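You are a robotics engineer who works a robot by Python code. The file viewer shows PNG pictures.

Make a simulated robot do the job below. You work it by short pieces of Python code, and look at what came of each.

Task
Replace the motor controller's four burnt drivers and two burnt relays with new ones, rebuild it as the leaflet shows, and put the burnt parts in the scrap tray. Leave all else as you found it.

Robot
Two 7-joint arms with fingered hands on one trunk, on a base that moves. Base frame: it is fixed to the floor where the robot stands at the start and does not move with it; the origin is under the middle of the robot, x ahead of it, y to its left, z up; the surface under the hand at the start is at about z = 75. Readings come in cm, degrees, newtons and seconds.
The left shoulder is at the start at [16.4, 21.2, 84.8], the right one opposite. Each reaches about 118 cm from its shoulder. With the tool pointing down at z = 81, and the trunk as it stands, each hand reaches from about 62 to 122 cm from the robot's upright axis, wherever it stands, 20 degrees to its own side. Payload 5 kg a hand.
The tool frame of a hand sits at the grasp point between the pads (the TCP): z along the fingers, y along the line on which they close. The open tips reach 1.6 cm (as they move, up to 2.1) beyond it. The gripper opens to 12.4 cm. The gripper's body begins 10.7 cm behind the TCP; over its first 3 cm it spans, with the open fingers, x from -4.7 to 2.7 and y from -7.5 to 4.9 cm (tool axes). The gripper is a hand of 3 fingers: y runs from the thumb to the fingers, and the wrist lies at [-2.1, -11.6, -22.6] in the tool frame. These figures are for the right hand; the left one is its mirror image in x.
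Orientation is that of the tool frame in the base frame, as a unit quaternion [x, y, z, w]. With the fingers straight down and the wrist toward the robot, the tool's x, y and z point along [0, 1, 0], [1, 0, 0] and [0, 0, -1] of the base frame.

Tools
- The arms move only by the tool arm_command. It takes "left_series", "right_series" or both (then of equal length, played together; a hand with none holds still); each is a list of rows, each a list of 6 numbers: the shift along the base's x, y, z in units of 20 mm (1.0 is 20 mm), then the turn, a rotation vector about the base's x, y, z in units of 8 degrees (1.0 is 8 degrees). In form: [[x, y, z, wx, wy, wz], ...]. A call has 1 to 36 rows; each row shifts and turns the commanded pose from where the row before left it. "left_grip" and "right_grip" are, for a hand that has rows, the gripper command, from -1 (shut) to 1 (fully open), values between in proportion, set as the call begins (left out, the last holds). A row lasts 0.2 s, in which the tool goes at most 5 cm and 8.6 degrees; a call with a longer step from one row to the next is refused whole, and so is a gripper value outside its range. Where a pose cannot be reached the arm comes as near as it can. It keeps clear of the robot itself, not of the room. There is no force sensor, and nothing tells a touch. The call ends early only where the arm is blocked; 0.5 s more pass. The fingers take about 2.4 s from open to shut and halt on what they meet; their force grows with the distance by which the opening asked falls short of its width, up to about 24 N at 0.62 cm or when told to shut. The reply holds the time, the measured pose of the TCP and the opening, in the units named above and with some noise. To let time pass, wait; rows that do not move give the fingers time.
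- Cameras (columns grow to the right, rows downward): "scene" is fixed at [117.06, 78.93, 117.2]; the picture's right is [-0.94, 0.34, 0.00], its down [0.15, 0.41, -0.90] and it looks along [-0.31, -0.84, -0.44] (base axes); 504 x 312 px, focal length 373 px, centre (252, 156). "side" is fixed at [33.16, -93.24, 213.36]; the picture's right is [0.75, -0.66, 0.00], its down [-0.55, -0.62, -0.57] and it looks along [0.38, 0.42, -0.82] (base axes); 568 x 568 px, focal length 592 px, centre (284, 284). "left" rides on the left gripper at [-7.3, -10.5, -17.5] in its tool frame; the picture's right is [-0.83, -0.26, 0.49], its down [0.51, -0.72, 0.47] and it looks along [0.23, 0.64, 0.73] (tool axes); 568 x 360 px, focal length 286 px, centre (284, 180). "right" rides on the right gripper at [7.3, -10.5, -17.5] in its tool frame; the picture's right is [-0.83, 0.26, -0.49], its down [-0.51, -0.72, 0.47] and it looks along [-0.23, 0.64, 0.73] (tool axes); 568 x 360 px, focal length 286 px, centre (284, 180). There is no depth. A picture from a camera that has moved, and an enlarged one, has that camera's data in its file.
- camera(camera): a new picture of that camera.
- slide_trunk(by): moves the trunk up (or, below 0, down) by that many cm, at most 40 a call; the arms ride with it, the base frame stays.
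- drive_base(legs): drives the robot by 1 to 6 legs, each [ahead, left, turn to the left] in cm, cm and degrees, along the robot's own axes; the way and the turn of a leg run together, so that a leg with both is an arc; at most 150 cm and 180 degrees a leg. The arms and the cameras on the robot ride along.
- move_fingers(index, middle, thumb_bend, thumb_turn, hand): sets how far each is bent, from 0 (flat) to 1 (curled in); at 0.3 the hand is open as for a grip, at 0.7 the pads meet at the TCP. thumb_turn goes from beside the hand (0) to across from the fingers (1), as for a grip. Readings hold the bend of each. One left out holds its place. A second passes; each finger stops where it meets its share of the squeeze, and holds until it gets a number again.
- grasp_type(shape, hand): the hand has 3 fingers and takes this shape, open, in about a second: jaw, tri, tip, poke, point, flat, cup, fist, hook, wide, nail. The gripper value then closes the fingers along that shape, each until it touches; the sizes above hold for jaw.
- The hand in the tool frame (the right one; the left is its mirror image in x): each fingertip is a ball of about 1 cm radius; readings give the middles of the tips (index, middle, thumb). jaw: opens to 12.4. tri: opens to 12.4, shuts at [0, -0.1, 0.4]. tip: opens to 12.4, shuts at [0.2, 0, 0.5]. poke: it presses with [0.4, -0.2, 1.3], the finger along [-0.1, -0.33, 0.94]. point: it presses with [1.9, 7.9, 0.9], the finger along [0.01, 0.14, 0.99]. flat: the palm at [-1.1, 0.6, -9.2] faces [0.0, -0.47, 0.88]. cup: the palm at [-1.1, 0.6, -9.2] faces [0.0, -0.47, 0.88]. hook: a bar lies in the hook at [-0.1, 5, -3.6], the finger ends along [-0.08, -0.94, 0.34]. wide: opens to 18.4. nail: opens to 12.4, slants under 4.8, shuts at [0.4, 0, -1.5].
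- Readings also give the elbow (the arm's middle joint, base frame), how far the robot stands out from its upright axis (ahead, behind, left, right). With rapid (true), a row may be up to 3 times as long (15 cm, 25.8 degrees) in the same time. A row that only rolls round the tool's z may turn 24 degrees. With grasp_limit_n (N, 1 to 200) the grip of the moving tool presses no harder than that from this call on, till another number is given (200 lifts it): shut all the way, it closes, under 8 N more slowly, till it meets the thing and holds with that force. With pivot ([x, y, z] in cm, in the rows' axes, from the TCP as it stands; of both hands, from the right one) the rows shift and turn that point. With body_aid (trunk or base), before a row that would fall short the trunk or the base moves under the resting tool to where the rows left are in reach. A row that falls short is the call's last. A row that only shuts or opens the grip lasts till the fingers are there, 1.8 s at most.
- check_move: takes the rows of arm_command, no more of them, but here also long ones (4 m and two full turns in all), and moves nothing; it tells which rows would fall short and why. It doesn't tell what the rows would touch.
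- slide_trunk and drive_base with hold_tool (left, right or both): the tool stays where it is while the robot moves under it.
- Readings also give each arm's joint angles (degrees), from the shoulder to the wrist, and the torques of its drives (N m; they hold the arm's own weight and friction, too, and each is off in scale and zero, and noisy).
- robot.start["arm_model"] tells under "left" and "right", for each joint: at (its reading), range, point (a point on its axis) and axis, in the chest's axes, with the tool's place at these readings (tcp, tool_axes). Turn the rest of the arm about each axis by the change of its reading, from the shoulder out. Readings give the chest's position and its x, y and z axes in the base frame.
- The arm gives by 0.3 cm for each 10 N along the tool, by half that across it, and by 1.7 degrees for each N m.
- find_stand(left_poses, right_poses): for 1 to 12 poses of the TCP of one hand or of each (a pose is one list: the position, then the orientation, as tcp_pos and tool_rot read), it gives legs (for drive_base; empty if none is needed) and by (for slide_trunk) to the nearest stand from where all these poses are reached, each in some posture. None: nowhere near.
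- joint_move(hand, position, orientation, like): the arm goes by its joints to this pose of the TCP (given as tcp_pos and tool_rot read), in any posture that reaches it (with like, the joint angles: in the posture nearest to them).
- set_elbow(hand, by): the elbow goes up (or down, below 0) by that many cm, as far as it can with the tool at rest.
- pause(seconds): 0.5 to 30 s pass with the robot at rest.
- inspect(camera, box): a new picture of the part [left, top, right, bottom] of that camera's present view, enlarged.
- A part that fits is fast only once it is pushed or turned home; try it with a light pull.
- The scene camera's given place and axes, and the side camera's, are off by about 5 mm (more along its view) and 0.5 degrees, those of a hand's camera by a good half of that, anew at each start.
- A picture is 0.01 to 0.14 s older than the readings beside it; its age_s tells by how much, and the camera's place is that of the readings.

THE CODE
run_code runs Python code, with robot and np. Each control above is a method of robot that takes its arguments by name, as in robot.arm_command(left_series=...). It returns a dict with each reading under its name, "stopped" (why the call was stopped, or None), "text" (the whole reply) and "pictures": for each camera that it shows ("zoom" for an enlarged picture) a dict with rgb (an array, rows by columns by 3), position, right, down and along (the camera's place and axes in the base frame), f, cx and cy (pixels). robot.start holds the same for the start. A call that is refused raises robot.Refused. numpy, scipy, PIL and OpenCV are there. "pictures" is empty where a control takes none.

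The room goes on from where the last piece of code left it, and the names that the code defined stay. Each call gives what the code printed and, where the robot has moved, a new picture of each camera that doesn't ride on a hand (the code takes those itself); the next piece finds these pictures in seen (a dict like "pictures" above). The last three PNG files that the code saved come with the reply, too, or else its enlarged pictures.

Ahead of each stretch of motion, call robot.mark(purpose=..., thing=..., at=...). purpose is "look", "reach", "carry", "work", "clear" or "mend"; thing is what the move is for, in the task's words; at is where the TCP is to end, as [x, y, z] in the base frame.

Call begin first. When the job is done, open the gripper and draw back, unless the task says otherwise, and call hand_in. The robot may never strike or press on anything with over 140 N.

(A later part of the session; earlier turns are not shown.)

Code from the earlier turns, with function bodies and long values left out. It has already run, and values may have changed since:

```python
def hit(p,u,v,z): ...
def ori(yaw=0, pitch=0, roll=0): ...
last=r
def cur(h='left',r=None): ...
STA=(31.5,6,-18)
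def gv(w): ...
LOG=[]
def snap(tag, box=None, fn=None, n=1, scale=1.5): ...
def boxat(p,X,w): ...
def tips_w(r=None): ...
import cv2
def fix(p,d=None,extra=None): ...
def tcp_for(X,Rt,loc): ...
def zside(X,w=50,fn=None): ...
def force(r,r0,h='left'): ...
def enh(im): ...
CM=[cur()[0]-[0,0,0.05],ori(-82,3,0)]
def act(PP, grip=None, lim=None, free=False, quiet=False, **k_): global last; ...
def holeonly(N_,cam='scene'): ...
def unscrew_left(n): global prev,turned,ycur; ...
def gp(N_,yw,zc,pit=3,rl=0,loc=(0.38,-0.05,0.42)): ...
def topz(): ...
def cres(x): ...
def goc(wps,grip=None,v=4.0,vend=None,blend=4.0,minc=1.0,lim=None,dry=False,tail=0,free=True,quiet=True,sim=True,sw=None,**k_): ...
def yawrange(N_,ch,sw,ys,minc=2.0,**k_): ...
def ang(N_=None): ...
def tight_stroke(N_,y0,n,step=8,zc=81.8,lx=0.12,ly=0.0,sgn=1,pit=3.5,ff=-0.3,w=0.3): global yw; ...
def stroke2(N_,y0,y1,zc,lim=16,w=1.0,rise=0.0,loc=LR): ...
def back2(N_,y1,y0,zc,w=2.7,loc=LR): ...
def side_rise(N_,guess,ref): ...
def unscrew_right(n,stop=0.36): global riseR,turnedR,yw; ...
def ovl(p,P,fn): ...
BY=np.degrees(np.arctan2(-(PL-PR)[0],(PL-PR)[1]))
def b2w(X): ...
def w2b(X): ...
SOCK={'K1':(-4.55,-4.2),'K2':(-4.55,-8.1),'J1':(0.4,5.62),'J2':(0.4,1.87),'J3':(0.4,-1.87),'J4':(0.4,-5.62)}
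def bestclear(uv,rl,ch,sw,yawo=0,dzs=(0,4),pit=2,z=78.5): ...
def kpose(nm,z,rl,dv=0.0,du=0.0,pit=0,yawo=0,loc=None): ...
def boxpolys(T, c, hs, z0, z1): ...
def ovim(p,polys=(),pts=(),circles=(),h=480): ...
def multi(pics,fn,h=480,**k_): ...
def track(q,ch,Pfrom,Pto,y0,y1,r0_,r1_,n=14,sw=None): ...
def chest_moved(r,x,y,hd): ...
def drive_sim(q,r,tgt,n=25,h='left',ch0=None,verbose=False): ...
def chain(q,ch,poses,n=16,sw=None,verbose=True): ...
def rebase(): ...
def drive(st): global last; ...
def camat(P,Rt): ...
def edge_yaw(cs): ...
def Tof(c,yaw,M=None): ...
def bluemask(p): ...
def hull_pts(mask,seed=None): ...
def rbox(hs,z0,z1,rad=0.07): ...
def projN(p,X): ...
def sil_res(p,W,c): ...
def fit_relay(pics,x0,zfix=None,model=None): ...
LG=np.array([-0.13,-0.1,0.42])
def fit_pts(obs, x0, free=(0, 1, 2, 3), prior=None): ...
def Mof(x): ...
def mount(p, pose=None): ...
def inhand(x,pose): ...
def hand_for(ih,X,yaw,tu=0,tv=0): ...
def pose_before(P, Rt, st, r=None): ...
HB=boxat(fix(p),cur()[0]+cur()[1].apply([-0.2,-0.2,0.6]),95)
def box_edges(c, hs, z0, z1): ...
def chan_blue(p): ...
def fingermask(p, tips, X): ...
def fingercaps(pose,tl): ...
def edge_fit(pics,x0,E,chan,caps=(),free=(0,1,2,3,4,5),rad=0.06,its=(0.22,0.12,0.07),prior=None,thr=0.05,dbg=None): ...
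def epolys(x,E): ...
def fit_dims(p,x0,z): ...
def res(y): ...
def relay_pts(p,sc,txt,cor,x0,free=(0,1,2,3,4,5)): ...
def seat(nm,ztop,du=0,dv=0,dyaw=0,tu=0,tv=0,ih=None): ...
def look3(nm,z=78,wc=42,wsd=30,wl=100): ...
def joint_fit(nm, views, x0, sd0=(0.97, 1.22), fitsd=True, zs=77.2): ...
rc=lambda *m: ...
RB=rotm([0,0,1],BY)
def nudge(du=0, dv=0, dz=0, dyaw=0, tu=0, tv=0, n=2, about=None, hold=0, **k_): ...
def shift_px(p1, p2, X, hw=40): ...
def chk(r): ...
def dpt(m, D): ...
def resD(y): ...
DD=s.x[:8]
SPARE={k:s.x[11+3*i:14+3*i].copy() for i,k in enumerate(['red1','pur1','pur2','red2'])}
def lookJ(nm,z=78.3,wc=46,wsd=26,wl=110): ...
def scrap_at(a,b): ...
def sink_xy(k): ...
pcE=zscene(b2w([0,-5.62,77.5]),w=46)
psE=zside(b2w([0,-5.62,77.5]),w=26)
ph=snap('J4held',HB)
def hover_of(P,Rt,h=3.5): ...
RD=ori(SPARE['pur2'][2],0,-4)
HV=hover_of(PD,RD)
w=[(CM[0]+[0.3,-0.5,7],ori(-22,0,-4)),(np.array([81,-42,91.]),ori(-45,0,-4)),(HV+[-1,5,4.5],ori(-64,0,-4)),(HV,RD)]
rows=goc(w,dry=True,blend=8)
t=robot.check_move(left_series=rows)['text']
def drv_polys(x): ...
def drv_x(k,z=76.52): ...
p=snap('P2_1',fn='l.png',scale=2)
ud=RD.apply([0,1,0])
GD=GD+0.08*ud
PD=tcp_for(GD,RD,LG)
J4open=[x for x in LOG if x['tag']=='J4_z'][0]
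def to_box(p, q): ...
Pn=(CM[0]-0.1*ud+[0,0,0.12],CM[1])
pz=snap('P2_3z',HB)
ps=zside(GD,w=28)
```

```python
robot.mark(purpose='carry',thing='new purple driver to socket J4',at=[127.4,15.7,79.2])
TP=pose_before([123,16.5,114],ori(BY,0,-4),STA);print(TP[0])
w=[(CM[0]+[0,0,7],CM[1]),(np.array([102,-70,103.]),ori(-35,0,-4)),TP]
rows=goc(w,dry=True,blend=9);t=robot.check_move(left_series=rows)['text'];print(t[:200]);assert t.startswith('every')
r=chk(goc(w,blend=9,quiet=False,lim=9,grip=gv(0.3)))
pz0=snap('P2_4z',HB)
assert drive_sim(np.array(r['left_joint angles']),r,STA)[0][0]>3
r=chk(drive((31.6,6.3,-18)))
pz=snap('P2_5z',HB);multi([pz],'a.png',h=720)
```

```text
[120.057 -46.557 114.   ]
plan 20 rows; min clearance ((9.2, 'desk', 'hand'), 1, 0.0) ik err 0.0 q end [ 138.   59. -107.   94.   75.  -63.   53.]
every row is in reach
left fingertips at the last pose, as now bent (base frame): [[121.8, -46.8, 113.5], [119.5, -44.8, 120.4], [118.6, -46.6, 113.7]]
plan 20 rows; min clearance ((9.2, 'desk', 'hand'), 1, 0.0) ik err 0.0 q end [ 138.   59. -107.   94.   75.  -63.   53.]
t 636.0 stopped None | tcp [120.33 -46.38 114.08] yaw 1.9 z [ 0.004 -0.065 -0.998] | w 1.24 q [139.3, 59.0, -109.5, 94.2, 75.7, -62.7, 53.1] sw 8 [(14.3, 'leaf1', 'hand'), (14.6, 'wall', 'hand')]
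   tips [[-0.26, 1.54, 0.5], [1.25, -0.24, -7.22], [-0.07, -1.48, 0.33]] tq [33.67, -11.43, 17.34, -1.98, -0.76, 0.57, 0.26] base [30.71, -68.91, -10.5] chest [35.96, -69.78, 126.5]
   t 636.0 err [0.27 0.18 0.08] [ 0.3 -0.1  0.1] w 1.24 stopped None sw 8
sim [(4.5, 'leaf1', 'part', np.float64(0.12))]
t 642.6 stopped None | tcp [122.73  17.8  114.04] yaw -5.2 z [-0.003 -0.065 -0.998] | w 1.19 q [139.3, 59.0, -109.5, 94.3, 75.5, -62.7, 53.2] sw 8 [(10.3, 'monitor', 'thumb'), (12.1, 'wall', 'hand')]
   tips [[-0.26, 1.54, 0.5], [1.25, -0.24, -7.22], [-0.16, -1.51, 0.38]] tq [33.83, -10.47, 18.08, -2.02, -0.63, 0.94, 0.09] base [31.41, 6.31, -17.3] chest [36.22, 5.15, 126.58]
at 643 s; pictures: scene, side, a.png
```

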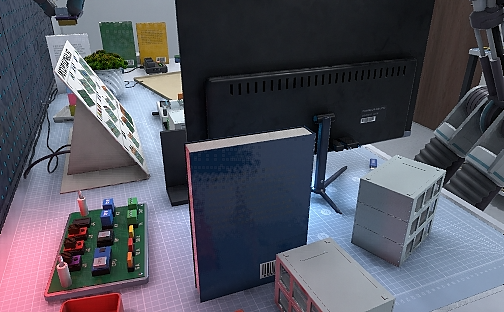

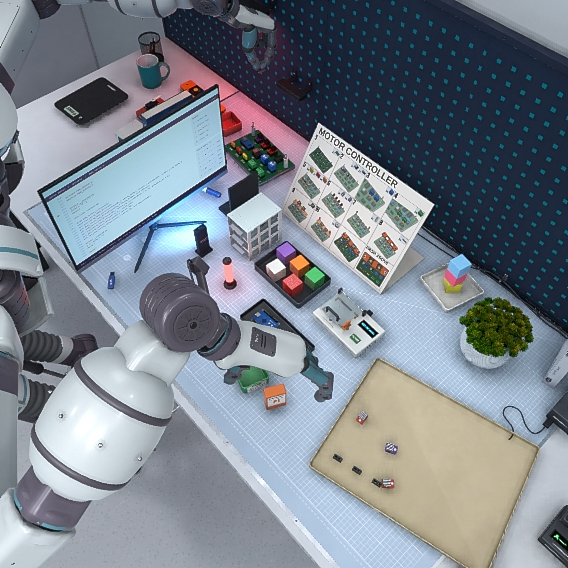

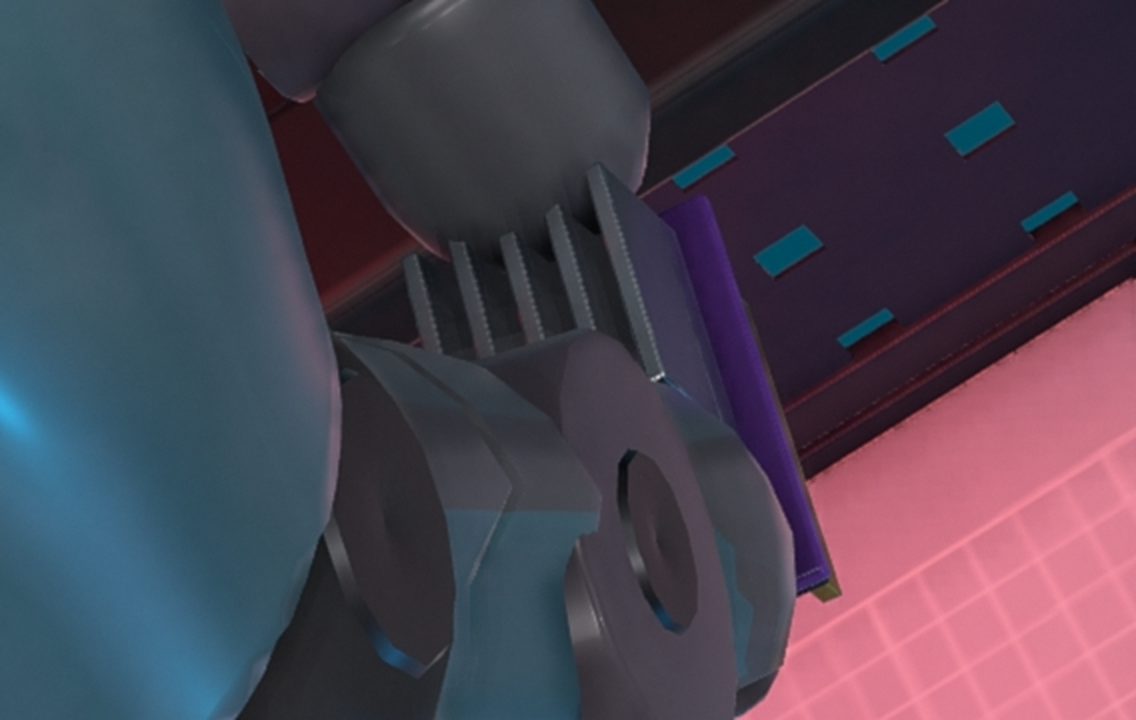

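```python
q=fix(pcE);sc=700/312
print([ (w2b(hit(q,u/sc,v/sc,77.2))-[0,-5.62,0]).round(2) for u,v in ((382,322),(804,265),(772,428),(414,355),(769,284),(737,420))])
q=fix(psE);sc=700/568
print([ (w2b(hit(q,(u-1131)/sc,v/sc,77.2))-[0,-5.62,0]).round(2) for u,v in ((1375,366),(1520,293),(1450,436),(1405,376),(1515,316),(1450,417),(1560,361))])
P_=lambda a,b:dpt(('p',a,b),DD);S_=lambda a,b,c=1:dpt(('s',a,b,c),DD);PIN=lambda a,b:np.array([a*1.1,b*0.75,-1.02])
tp,Rt=cur()
L=[(S_(1,1),(403,259)),(S_(1,-1),(602,161)),(S_(-1,-1),(665,375)),(P_(1,-1),(702,196)),(P_(-1,-1),(823,569)),(PIN(-1,-1),(842,594))]
x0=list(tp+Rt.apply([-0.15,-0.35,1.5]))+[BY-3,0,0]
xd,e=fit_pts([(mount(pz),2,L)],x0,free=range(6));print(xd,e,inhand(xd,cur())[0])
x0[2]=tp[2]-0.42+0.1-1.22
xd,e=fit_pts([(mount(pz),2,L)],x0,free=(0,1,3,4,5));print(xd,e,inhand(xd,cur())[0])
multi([mount(pz)],'a.png',h=720,polys=drv_polys(xd))
```

```text
[array([ 1.52, -1.21, 77.2 ]), array([-1.45, -1.21, 77.2 ]), array([-1.49,  0.95, 77.2 ]), array([ 1.22, -0.69, 77.2 ]), array([-1.23, -1.01, 77.2 ]), array([-1.23,  0.78, 77.2 ])]
[array([-1.47,  0.97, 77.2 ]), array([ 1.49,  0.96, 77.2 ]), array([-1.42, -1.11, 77.2 ]), array([-1.2 ,  0.48, 77.2 ]), array([ 1.1 ,  0.56, 77.2 ]), array([-1.16, -0.74, 77.2 ]), array([ 1.09, -0.75, 77.2 ])]
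[122.355  17.607 112.595  -6.602   0.607   0.469] [ 1. -0. -2.  2. -1. -1.  1. -1.  3.  0. -2.  1.] [-0.132 -0.36   1.456]
[122.41   17.628 112.5    -6.647   0.538   0.437] [ 2. -0. -2.  2. -1. -1.  1. -1.  2. -0. -3. -0.] [-0.1   -0.308  1.549]
at 643 s; pictures: a.png
```

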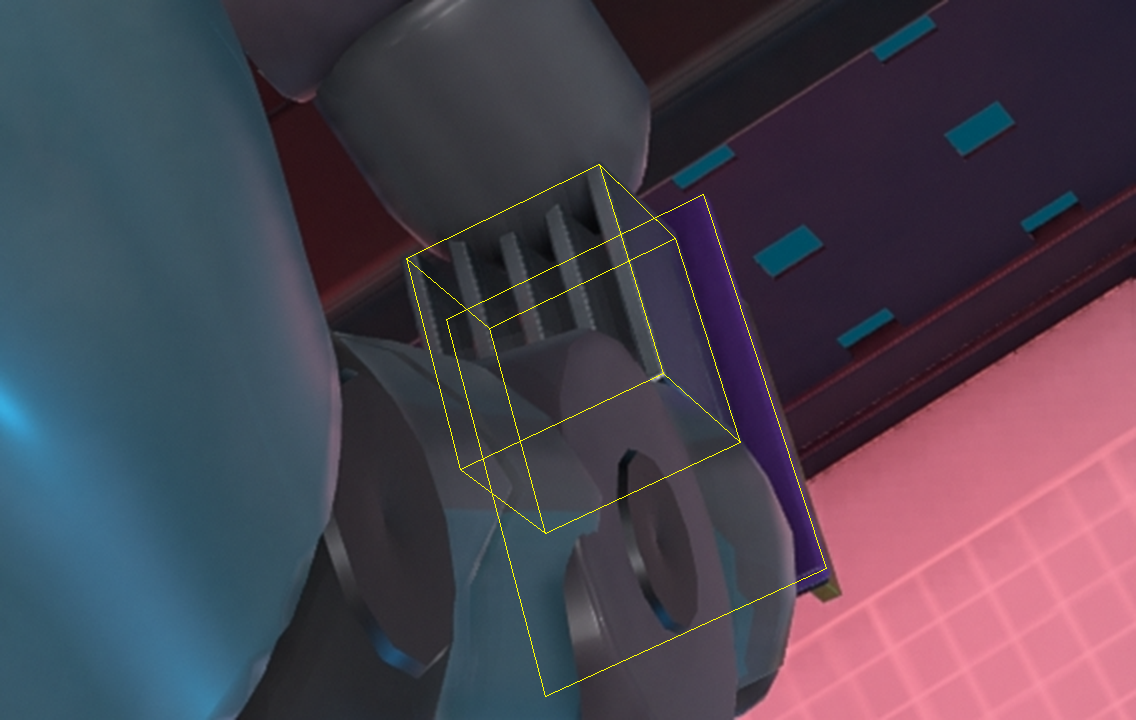

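```python
xd[:3]+=Rt.apply([-0.015,-0.025,-0.045]);IH=inhand(xd,cur())
def seatJ(nm,z,du=-0.03,dv=-0.12,dyaw=0):return hand_for(IH,b2w([du,SOCK[nm][1]+dv,z]),BY+dyaw)
H=seatJ('J4',78.85);print(H[0],(H[1]*ori(BY,0,-4).inv()).as_rotvec(degrees=True))
w=[(np.array([124.0,16.5,100.]),H[1]),(np.array([126.0,15.9,88.]),H[1]),(H[0]+[-0.1,0,3],H[1]),H]
r=chk(goc(w,blend=5,quiet=False,vend=0.4))
pl,pc,ps=lookJ('J4',78.0)
multi([pl],'a.png',h=720);multi([pc,ps],'b.png',h=700)
```

```text
[127.228  15.656  80.344] [-0.323 -0.566  1.462]
plan 12 rows; min clearance ((1.5, 'monitor', 'wrist'), 6, 0.0) ik err 0.0 q end [ 113.   49. -116.   80.   55.  -38.   71.]
t 645.5 stopped None | tcp [127.19  15.59  80.37] yaw -4.4 z [ 0.006 -0.074 -0.997] | w 1.19 q [113.5, 49.3, -115.8, 80.3, 54.9, -37.7, 70.9] sw 21 [(3.3, 'monitor', 'wrist'), (4.4, 'lamp1', 'hand')]
   tips [[-0.26, 1.54, 0.5], [1.25, -0.24, -7.22], [-0.16, -1.51, 0.38]] tq [39.07, -0.73, 16.36, -1.43, -0.49, 0.68, 0.09] base [31.41, 6.28, -17.3] chest [36.45, 4.82, 126.49]
   t 645.5 err [-0.04 -0.07  0.03] [ 0.1 -0.1 -0.1] w 1.19 stopped None sw 21
at 645 s; pictures: scene, side, a.png, b.png
```

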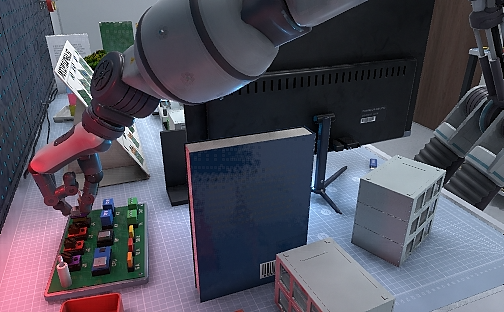

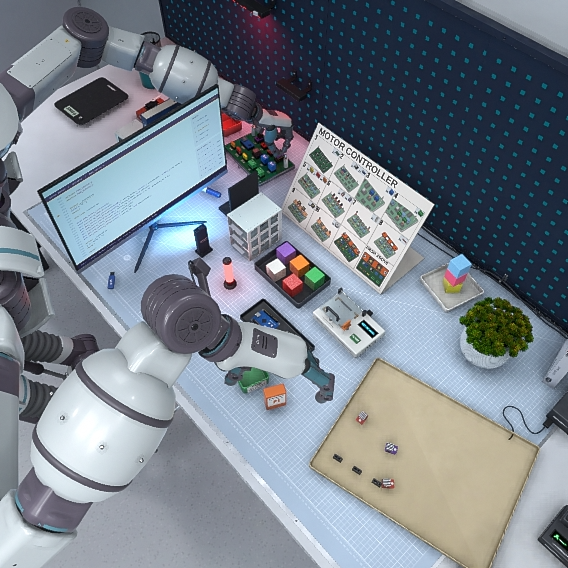

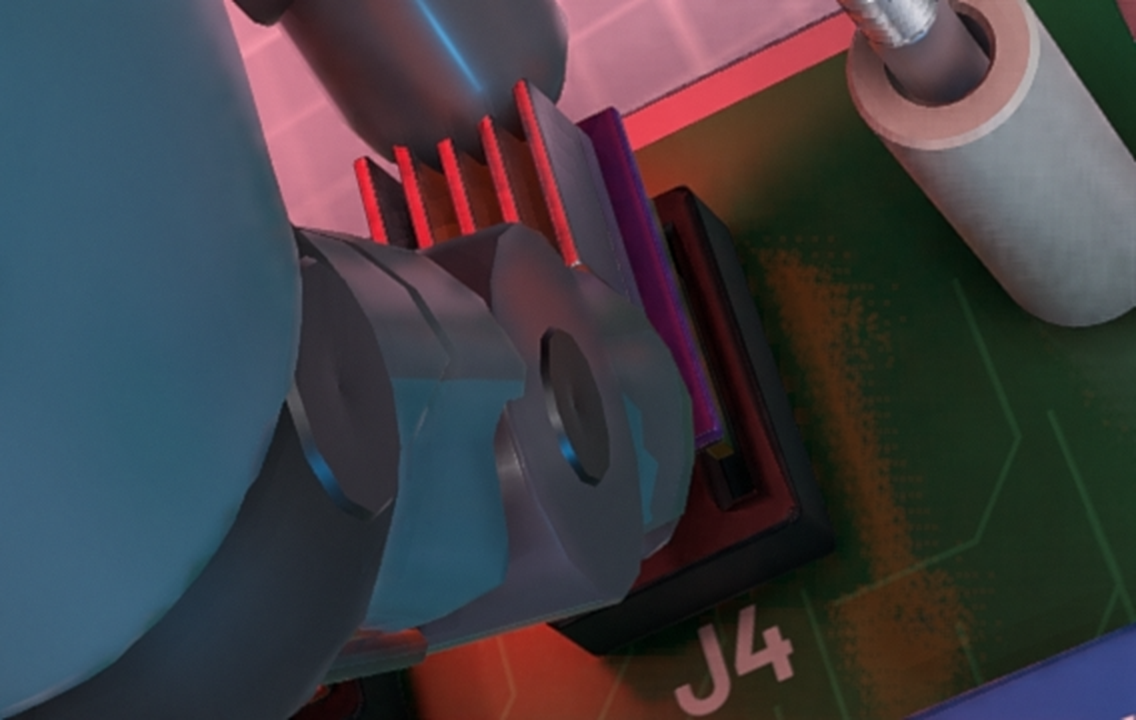

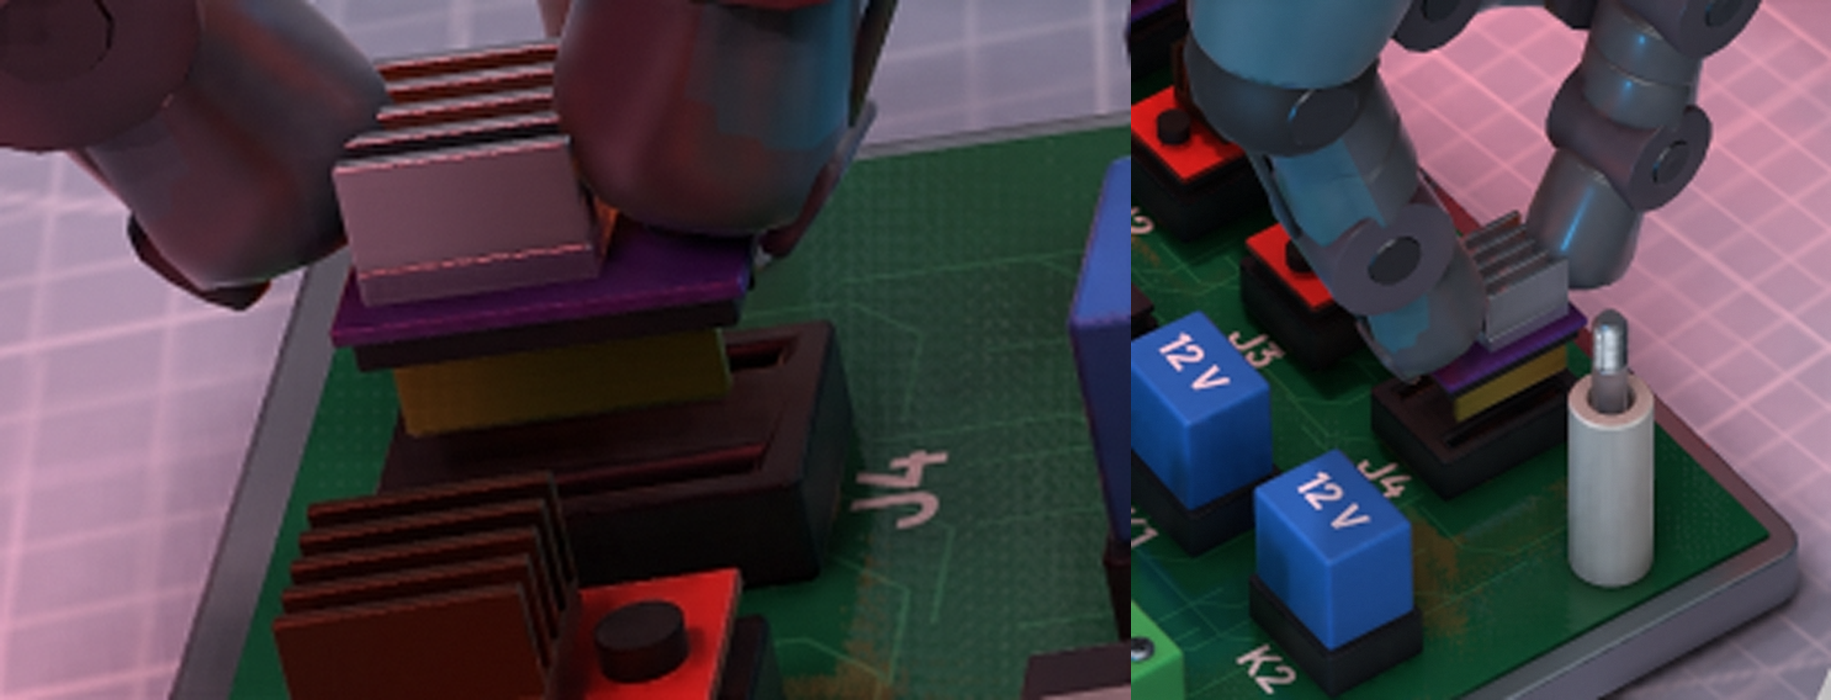

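```python
vs=[(pc,700/312,0,[(('c',-1,-1,77.2),(830,320)),(('c',-1,1,77.2),(796,483)),(('c',-1,1,76.3),(818,578))],
     [(P_(1,1),(331,331)),(P_(-1,1),(742,282)),(S_(1,1),(334,166)),(S_(-1,1),(570,137)),(PIN(1,1),(408,438)),(PIN(-1,1),(733,398))]),
    (ps,700/568,1131,[(('c',-1,1,77.2),(1371,392)),(('c',-1,-1,77.2),(1446,463)),(('c',-1,-1,76.3),(1448,499))],
     [(P_(-1,-1),(1445,390)),(P_(1,-1),(1586,319)),(PIN(-1,-1),(1458,422)),(PIN(1,-1),(1566,368)),(S_(1,-1),(1567,259)),(S_(1,1),(1517,210))]),
    (mount(pl),2,0,[(('c',1,-1,77.2),(686,184)),(('c',-1,-1,77.2),(800,514)),(('c',-1,-1,76.3),(836,548)),(('c',-1,1,76.3),(597,657))],
     [(S_(1,1),(353,161)),(S_(1,-1),(526,78)),(S_(-1,-1),(582,264)),(P_(1,-1),(613,106)),(P_(-1,-1),(718,429)),(PIN(-1,-1),(736,454))])]
x,f=joint_fit('J4',vs,np.r_[b2w([0,-5.62,78.85]),BY,0,0],sd0=(1.48,1.06));print(f)
def pinrel(x,nm):return [ (w2b(x[:3]+Mof(x)@np.array([a*1.1,b*0.65,-1.02]))-[a*1.1,SOCK[nm][1]+b*0.65,77.2]).round(2) for a in (1,-1) for b in (1,-1)]
print(pinrel(x,'J4'))
```

```text
part top [ 0.02 -0.12 78.84] yaw -0.0 tilt u 1.0 v -0.6 sock [1.47 1.06] offs [ 1. -8.  3.  1.  5.  3.] rms 2.3
[ 2.  0. -1. -1. -0.  3.  1.  3.  0.  1.  3.  1. -1.  1. -0. -8. -3. -9.  0. -0.  0. -2. -1.  0. -2.  3.  5.  0.  1.  1. -1. -2. -1. -4.  0.  2. -0.  1.  0.
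  0. -1. -0. -2. -1.  2. -0.  1. -1.  4.  1. -0.  3. -0. -1.  0.  1.  2.  1. -6. -2.  0.  0. -0.  0.]
[array([ 0.03, -0.1 ,  0.64]), array([ 0.03, -0.1 ,  0.62]), array([ 0.03, -0.1 ,  0.62]), array([ 0.03, -0.1 ,  0.6 ])]
at 645 s; pictures: none, as the robot has not moved
```

```python
r0=last;c0=CM[0].copy()
r=act([(c0+RB@[-0.05,0.11,-0.22],CM[1]),(c0+RB@[-0.05,0.11,-0.56],CM[1])],quiet=True,free=True)
print(RB.T@(cur()[0]-cur('left',r0)[0]),force(r,r0).round(1))
pl,pc,ps=lookJ('J4',78.0)
multi([pl],'a.png',h=720);multi([pc,ps],'b.png',h=700)
```

```text
t 646.2 err [ 0.03 -0.1   0.23] [ 0.1 -0.  -0.1] w 1.19 stopped None sw 21
[ 0.014  0.062 -0.35 ] [-1.6  0.9  0.4]
at 646 s; pictures: scene, side, a.png, b.png
```

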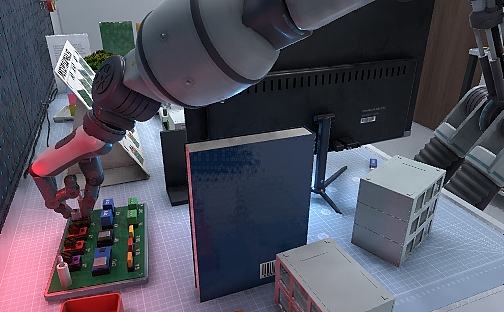

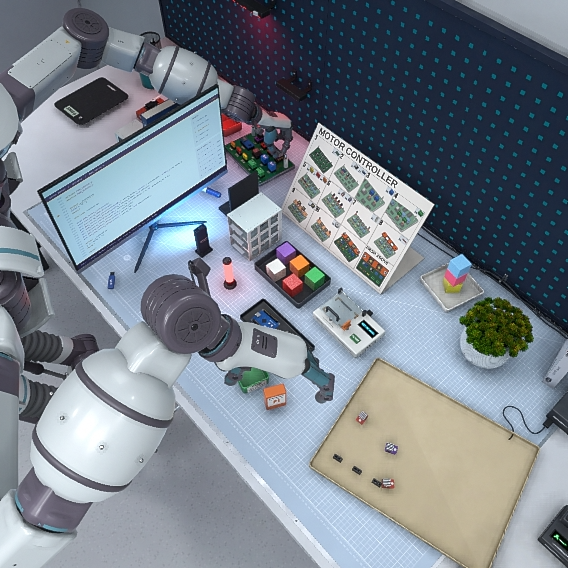

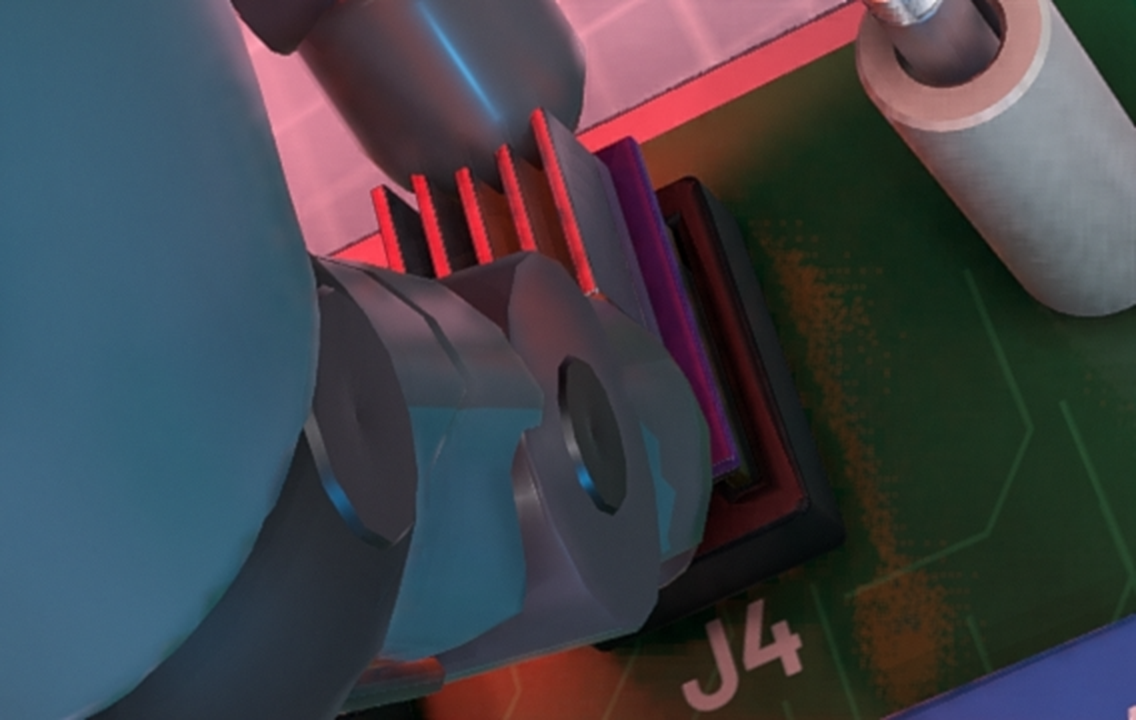

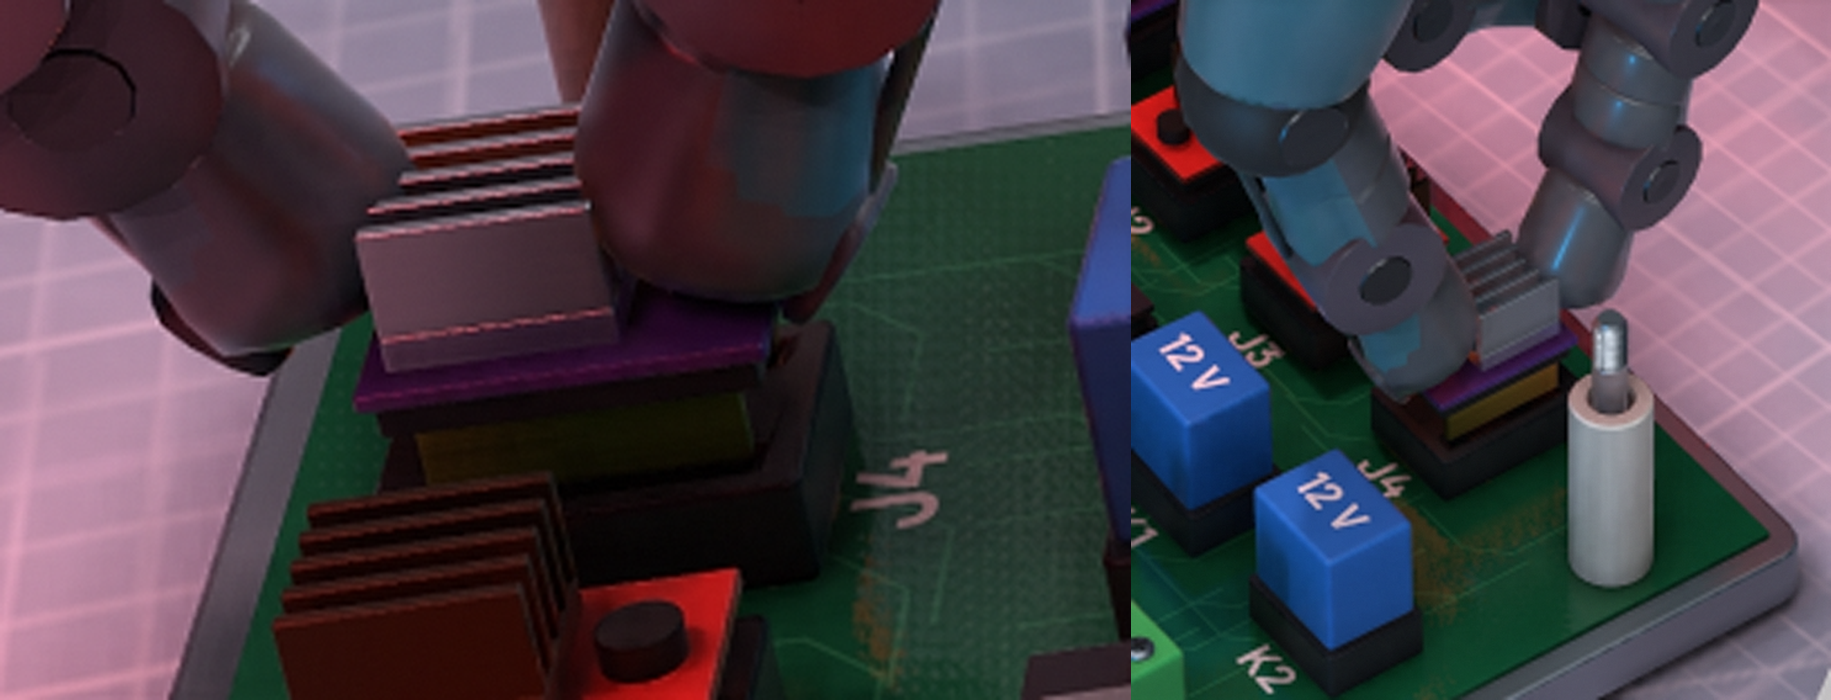

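```python
robot.mark(purpose='work',thing='new purple driver into socket J4',at=[127.2,15.7,79.1])
pc1=pc
r=nudge(0,0,-0.75,n=3,quiet=True,grip=gv(0.3),lim=12)
print(RB.T@(cur()[0]-cur('left',r0)[0]),force(r,r0).round(1),r['left_fingertips'])
pl,pc,ps=lookJ('J4',78.0)
print(shift_px(pc1,pc,b2w([0.4,-4.9,78.8]),30))
multi([pl],'a.png',h=500);multi([pc,ps],'b.png',h=700)
```

```text
t 647.0 err [-0.05 -0.01  0.4 ] [-0.  -0.1 -0.1] w 1.27 stopped None sw 21
[-0.061  0.104 -0.85 ] [-1.5  0.5 -5.2] [[-0.26, 1.54, 0.5], [1.25, -0.24, -7.22], [-0.12, -1.52, 0.25]]
(array([-0.09,  0.24]), 0.98)
at 647 s; pictures: scene, side, a.png, b.png
```

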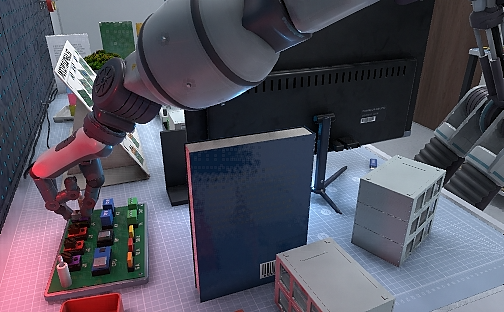

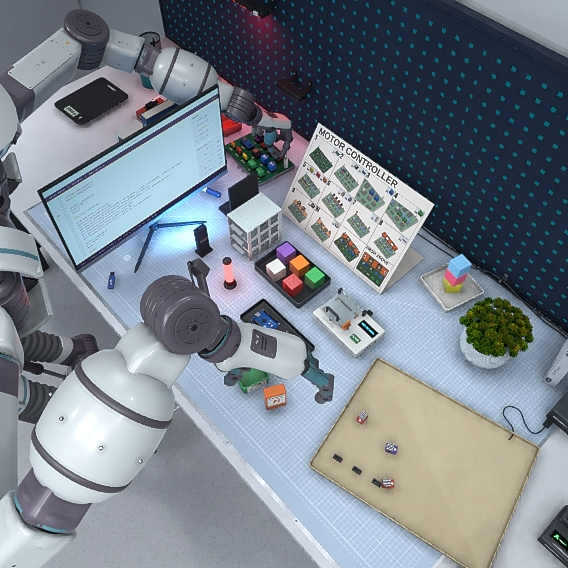

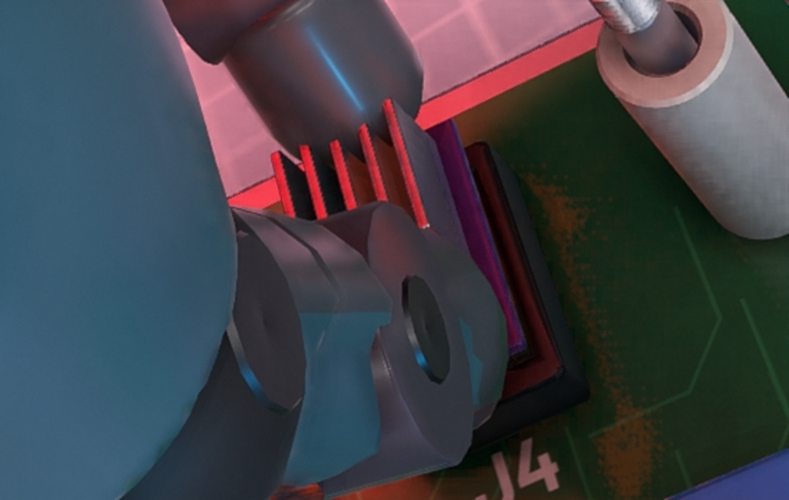

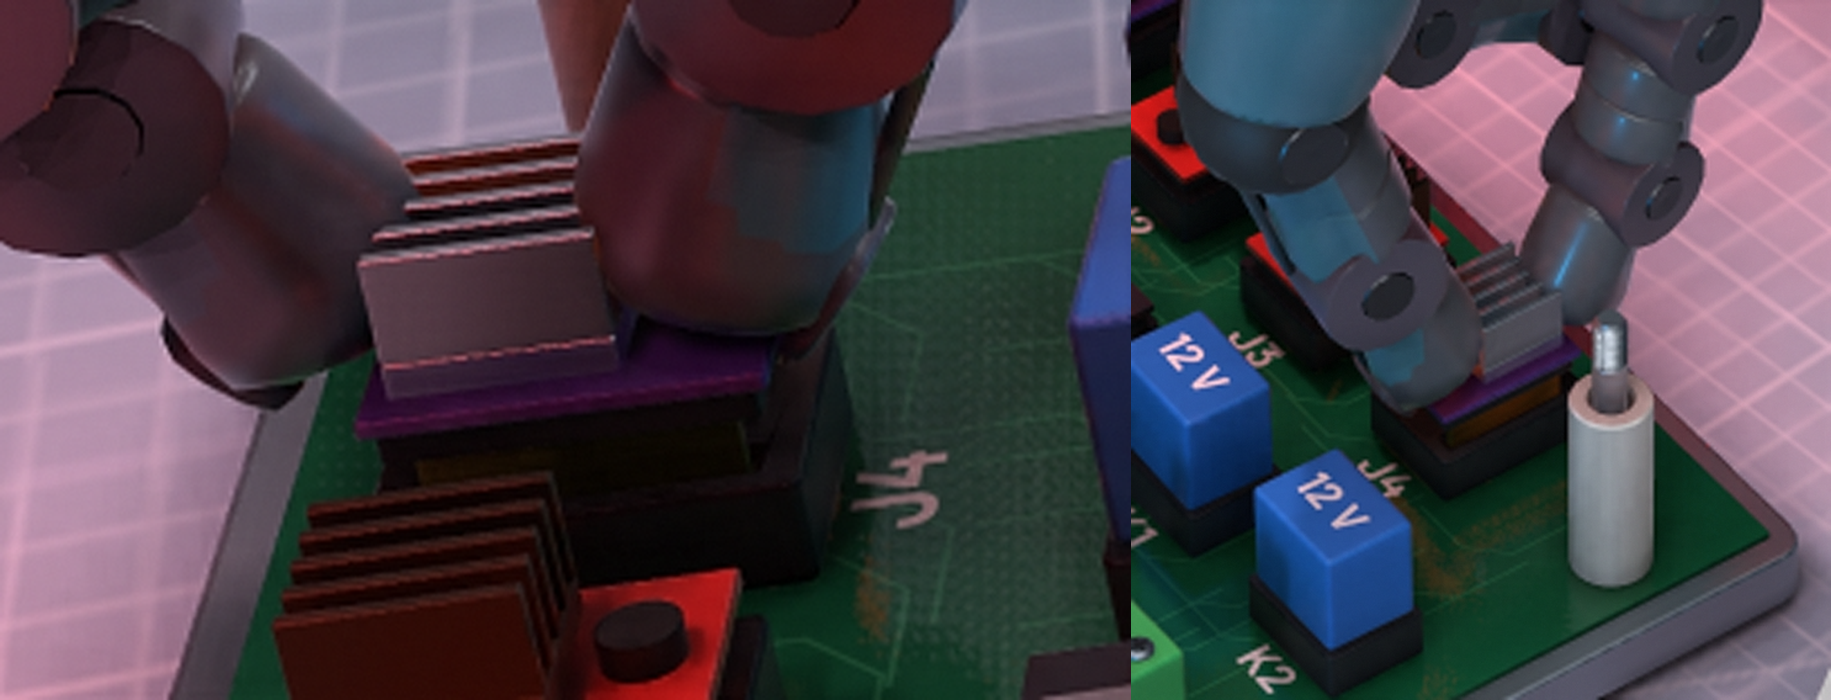

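```python
pc1=pc
r=nudge(-0.03,0,-1.2,n=4,quiet=True,grip=gv(0.3),lim=18)
print(RB.T@(cur()[0]-cur('left',r0)[0]),force(r,r0).round(1),r['left_fingertips'])
pl,pc,ps=lookJ('J4',78.3)
multi([pl],'a.png',h=600);multi([pc,ps],'b.png',h=700)
```

```text
t 648.1 err [ 0.05 -0.04  1.02] [-0.2 -0.3  0.1] w 1.26 stopped None sw 21
[ 0.011  0.092 -1.43 ] [ -2.9  -0.4 -16.1] [[-0.13, 1.57, 0.52], [1.25, -0.24, -7.22], [-0.15, -1.36, 0.29]]
at 648 s; pictures: scene, side, a.png, b.png
```

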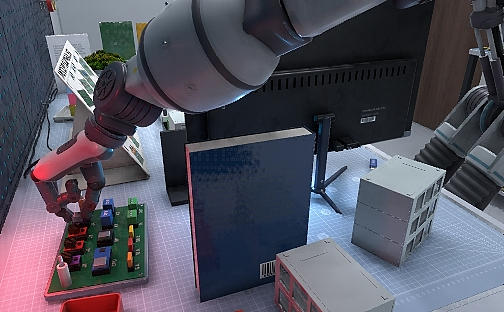

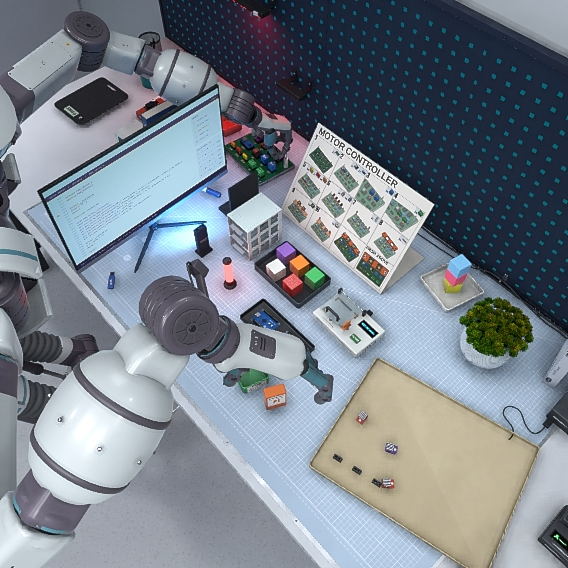

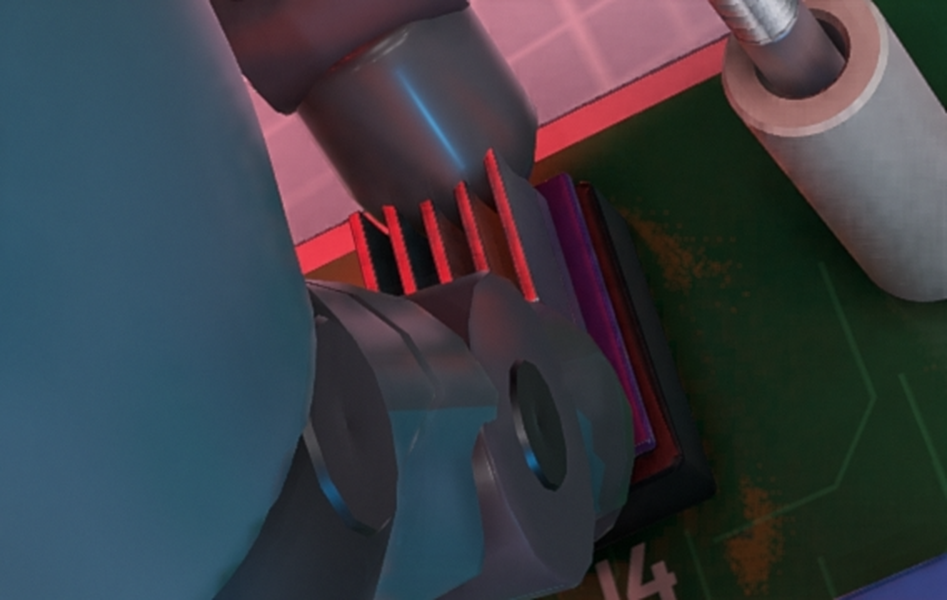

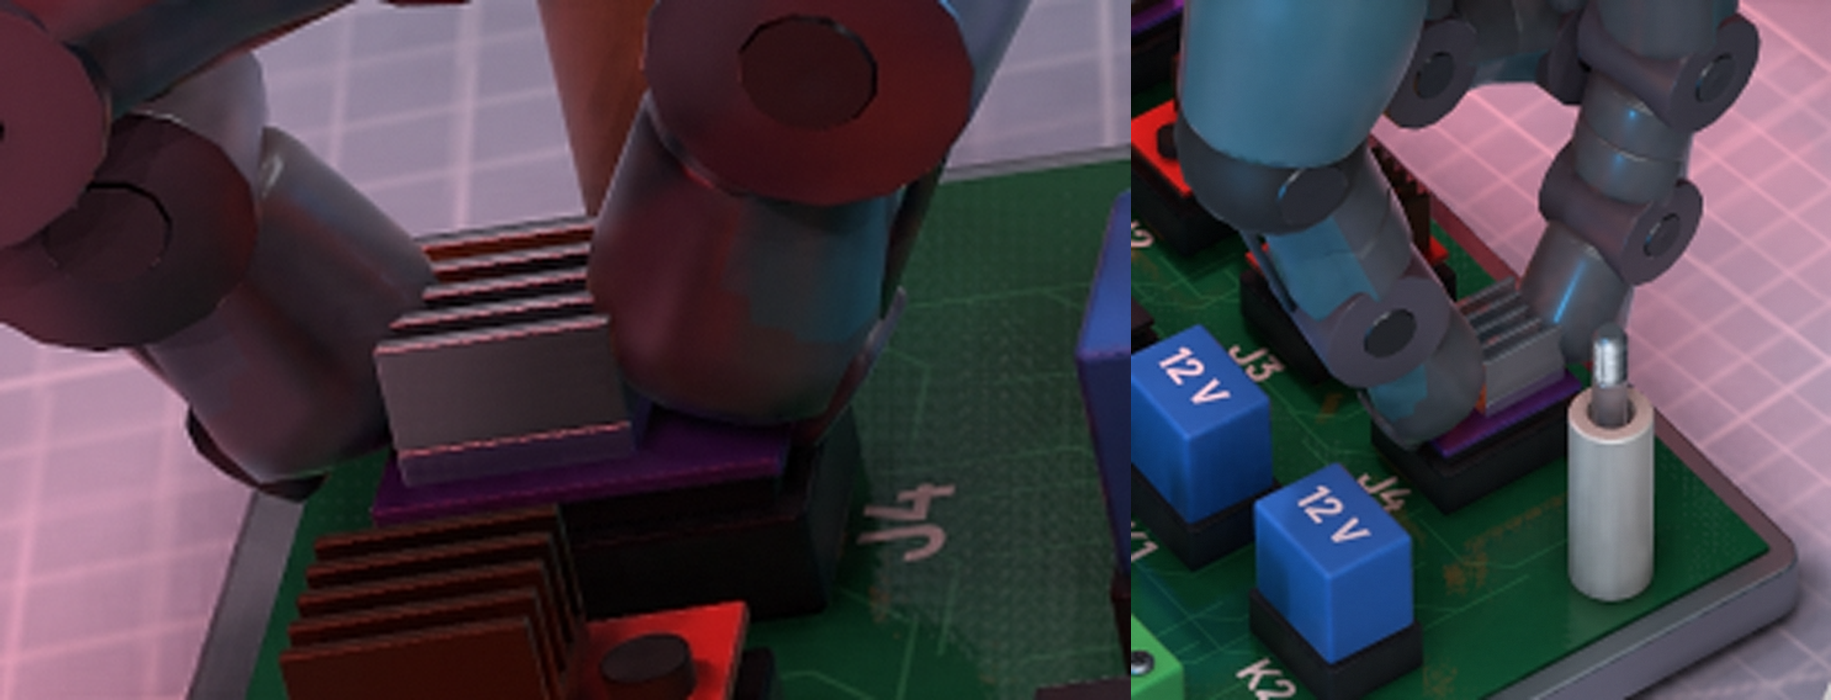

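```python
pc1=pc
r=nudge(0,0,1.35,n=3,quiet=True,grip=gv(0.3),lim=14);print(force(r,r0).round(1))
pl,pc,ps=lookJ('J4',78.3);sh=shift_px(pc1,pc,b2w([0.4,-4.9,78.0]),25);print(sh);assert abs(sh[0][1])<0.04
robot.mark(purpose='clear',thing='new purple driver in J4',at=list(map(float,CM[0].round(1))))
r=act([tuple(CM)],grip=gv(2.5),quiet=True)
def to_driver(nm,rl):
    JP=kpose(nm,78.8,rl,du=0.03,dv=-0.03,loc=LG)
    robot.mark(purpose='reach',thing='burnt driver '+nm,at=list(map(float,JP[0].round(1))))
    return chk(goc([(CM[0]+RB@[0,0.5,1.7],CM[1]),kpose(nm,80.4,rl,dv=-0.6,loc=LG),JP],v=2.0,vend=0.4,blend=1.2,quiet=False))
r=to_driver('J3',-2)
pl,pc,ps=lookJ('J3')
tc=[(t,0.9) for t in tips_w()[[0,2]]]
multi([to_box(pl,J4open),J4open],'a.png',h=500);multi([pc,ps],'b.png',h=700,circles=tc);print([w2b(t).round(2) for t in tips_w()])
```

```text
t 649.1 err [ 0.04 -0.13 -0.09] [-0.1 -0.   0.2] w 1.2 stopped None sw 22
[-3.2  2.5  2.7]
(array([0.04, 0.  ]), 0.98)
   t 650.6 err [ 0.04 -0.13 -0.08] [ 0.  -0.   0.1] w 2.62 stopped None sw 22
plan 5 rows; min clearance ((3.4, 'monitor', 'wrist'), 1, 0.0) ik err 0.0 q end [ 113.   50. -117.   78.   58.  -36.   65.]
t 652.1 stopped None | tcp [127.84  19.28  79.08] yaw -5.7 z [-0.003 -0.038 -0.999] | w 2.61 q [112.9, 50.3, -117.1, 77.7, 57.8, -35.5, 64.9] sw 23 [(4.1, 'book', 'fore15'), (4.4, 'lamp1', 'hand')]
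   tips [[-0.29, 2.2, 0.49], [1.25, -0.52, -5.7], [-0.05, -2.37, 0.33]] tq [39.1, 1.54, 15.25, -0.93, -0.49, 0.35, 0.2] base [31.41, 6.28, -17.3] chest [36.34, 4.77, 126.58]
   t 652.1 err [-0.01 -0.08 -0.14] [-0.2 -0.   0. ] w 2.61 stopped None sw 23
[array([ 2.73, -2.15, 78.6 ]), array([ 0.01, -0.37, 84.73]), array([-1.84, -1.9 , 78.75])]
at 652 s; pictures: scene, side, a.png, b.png
```

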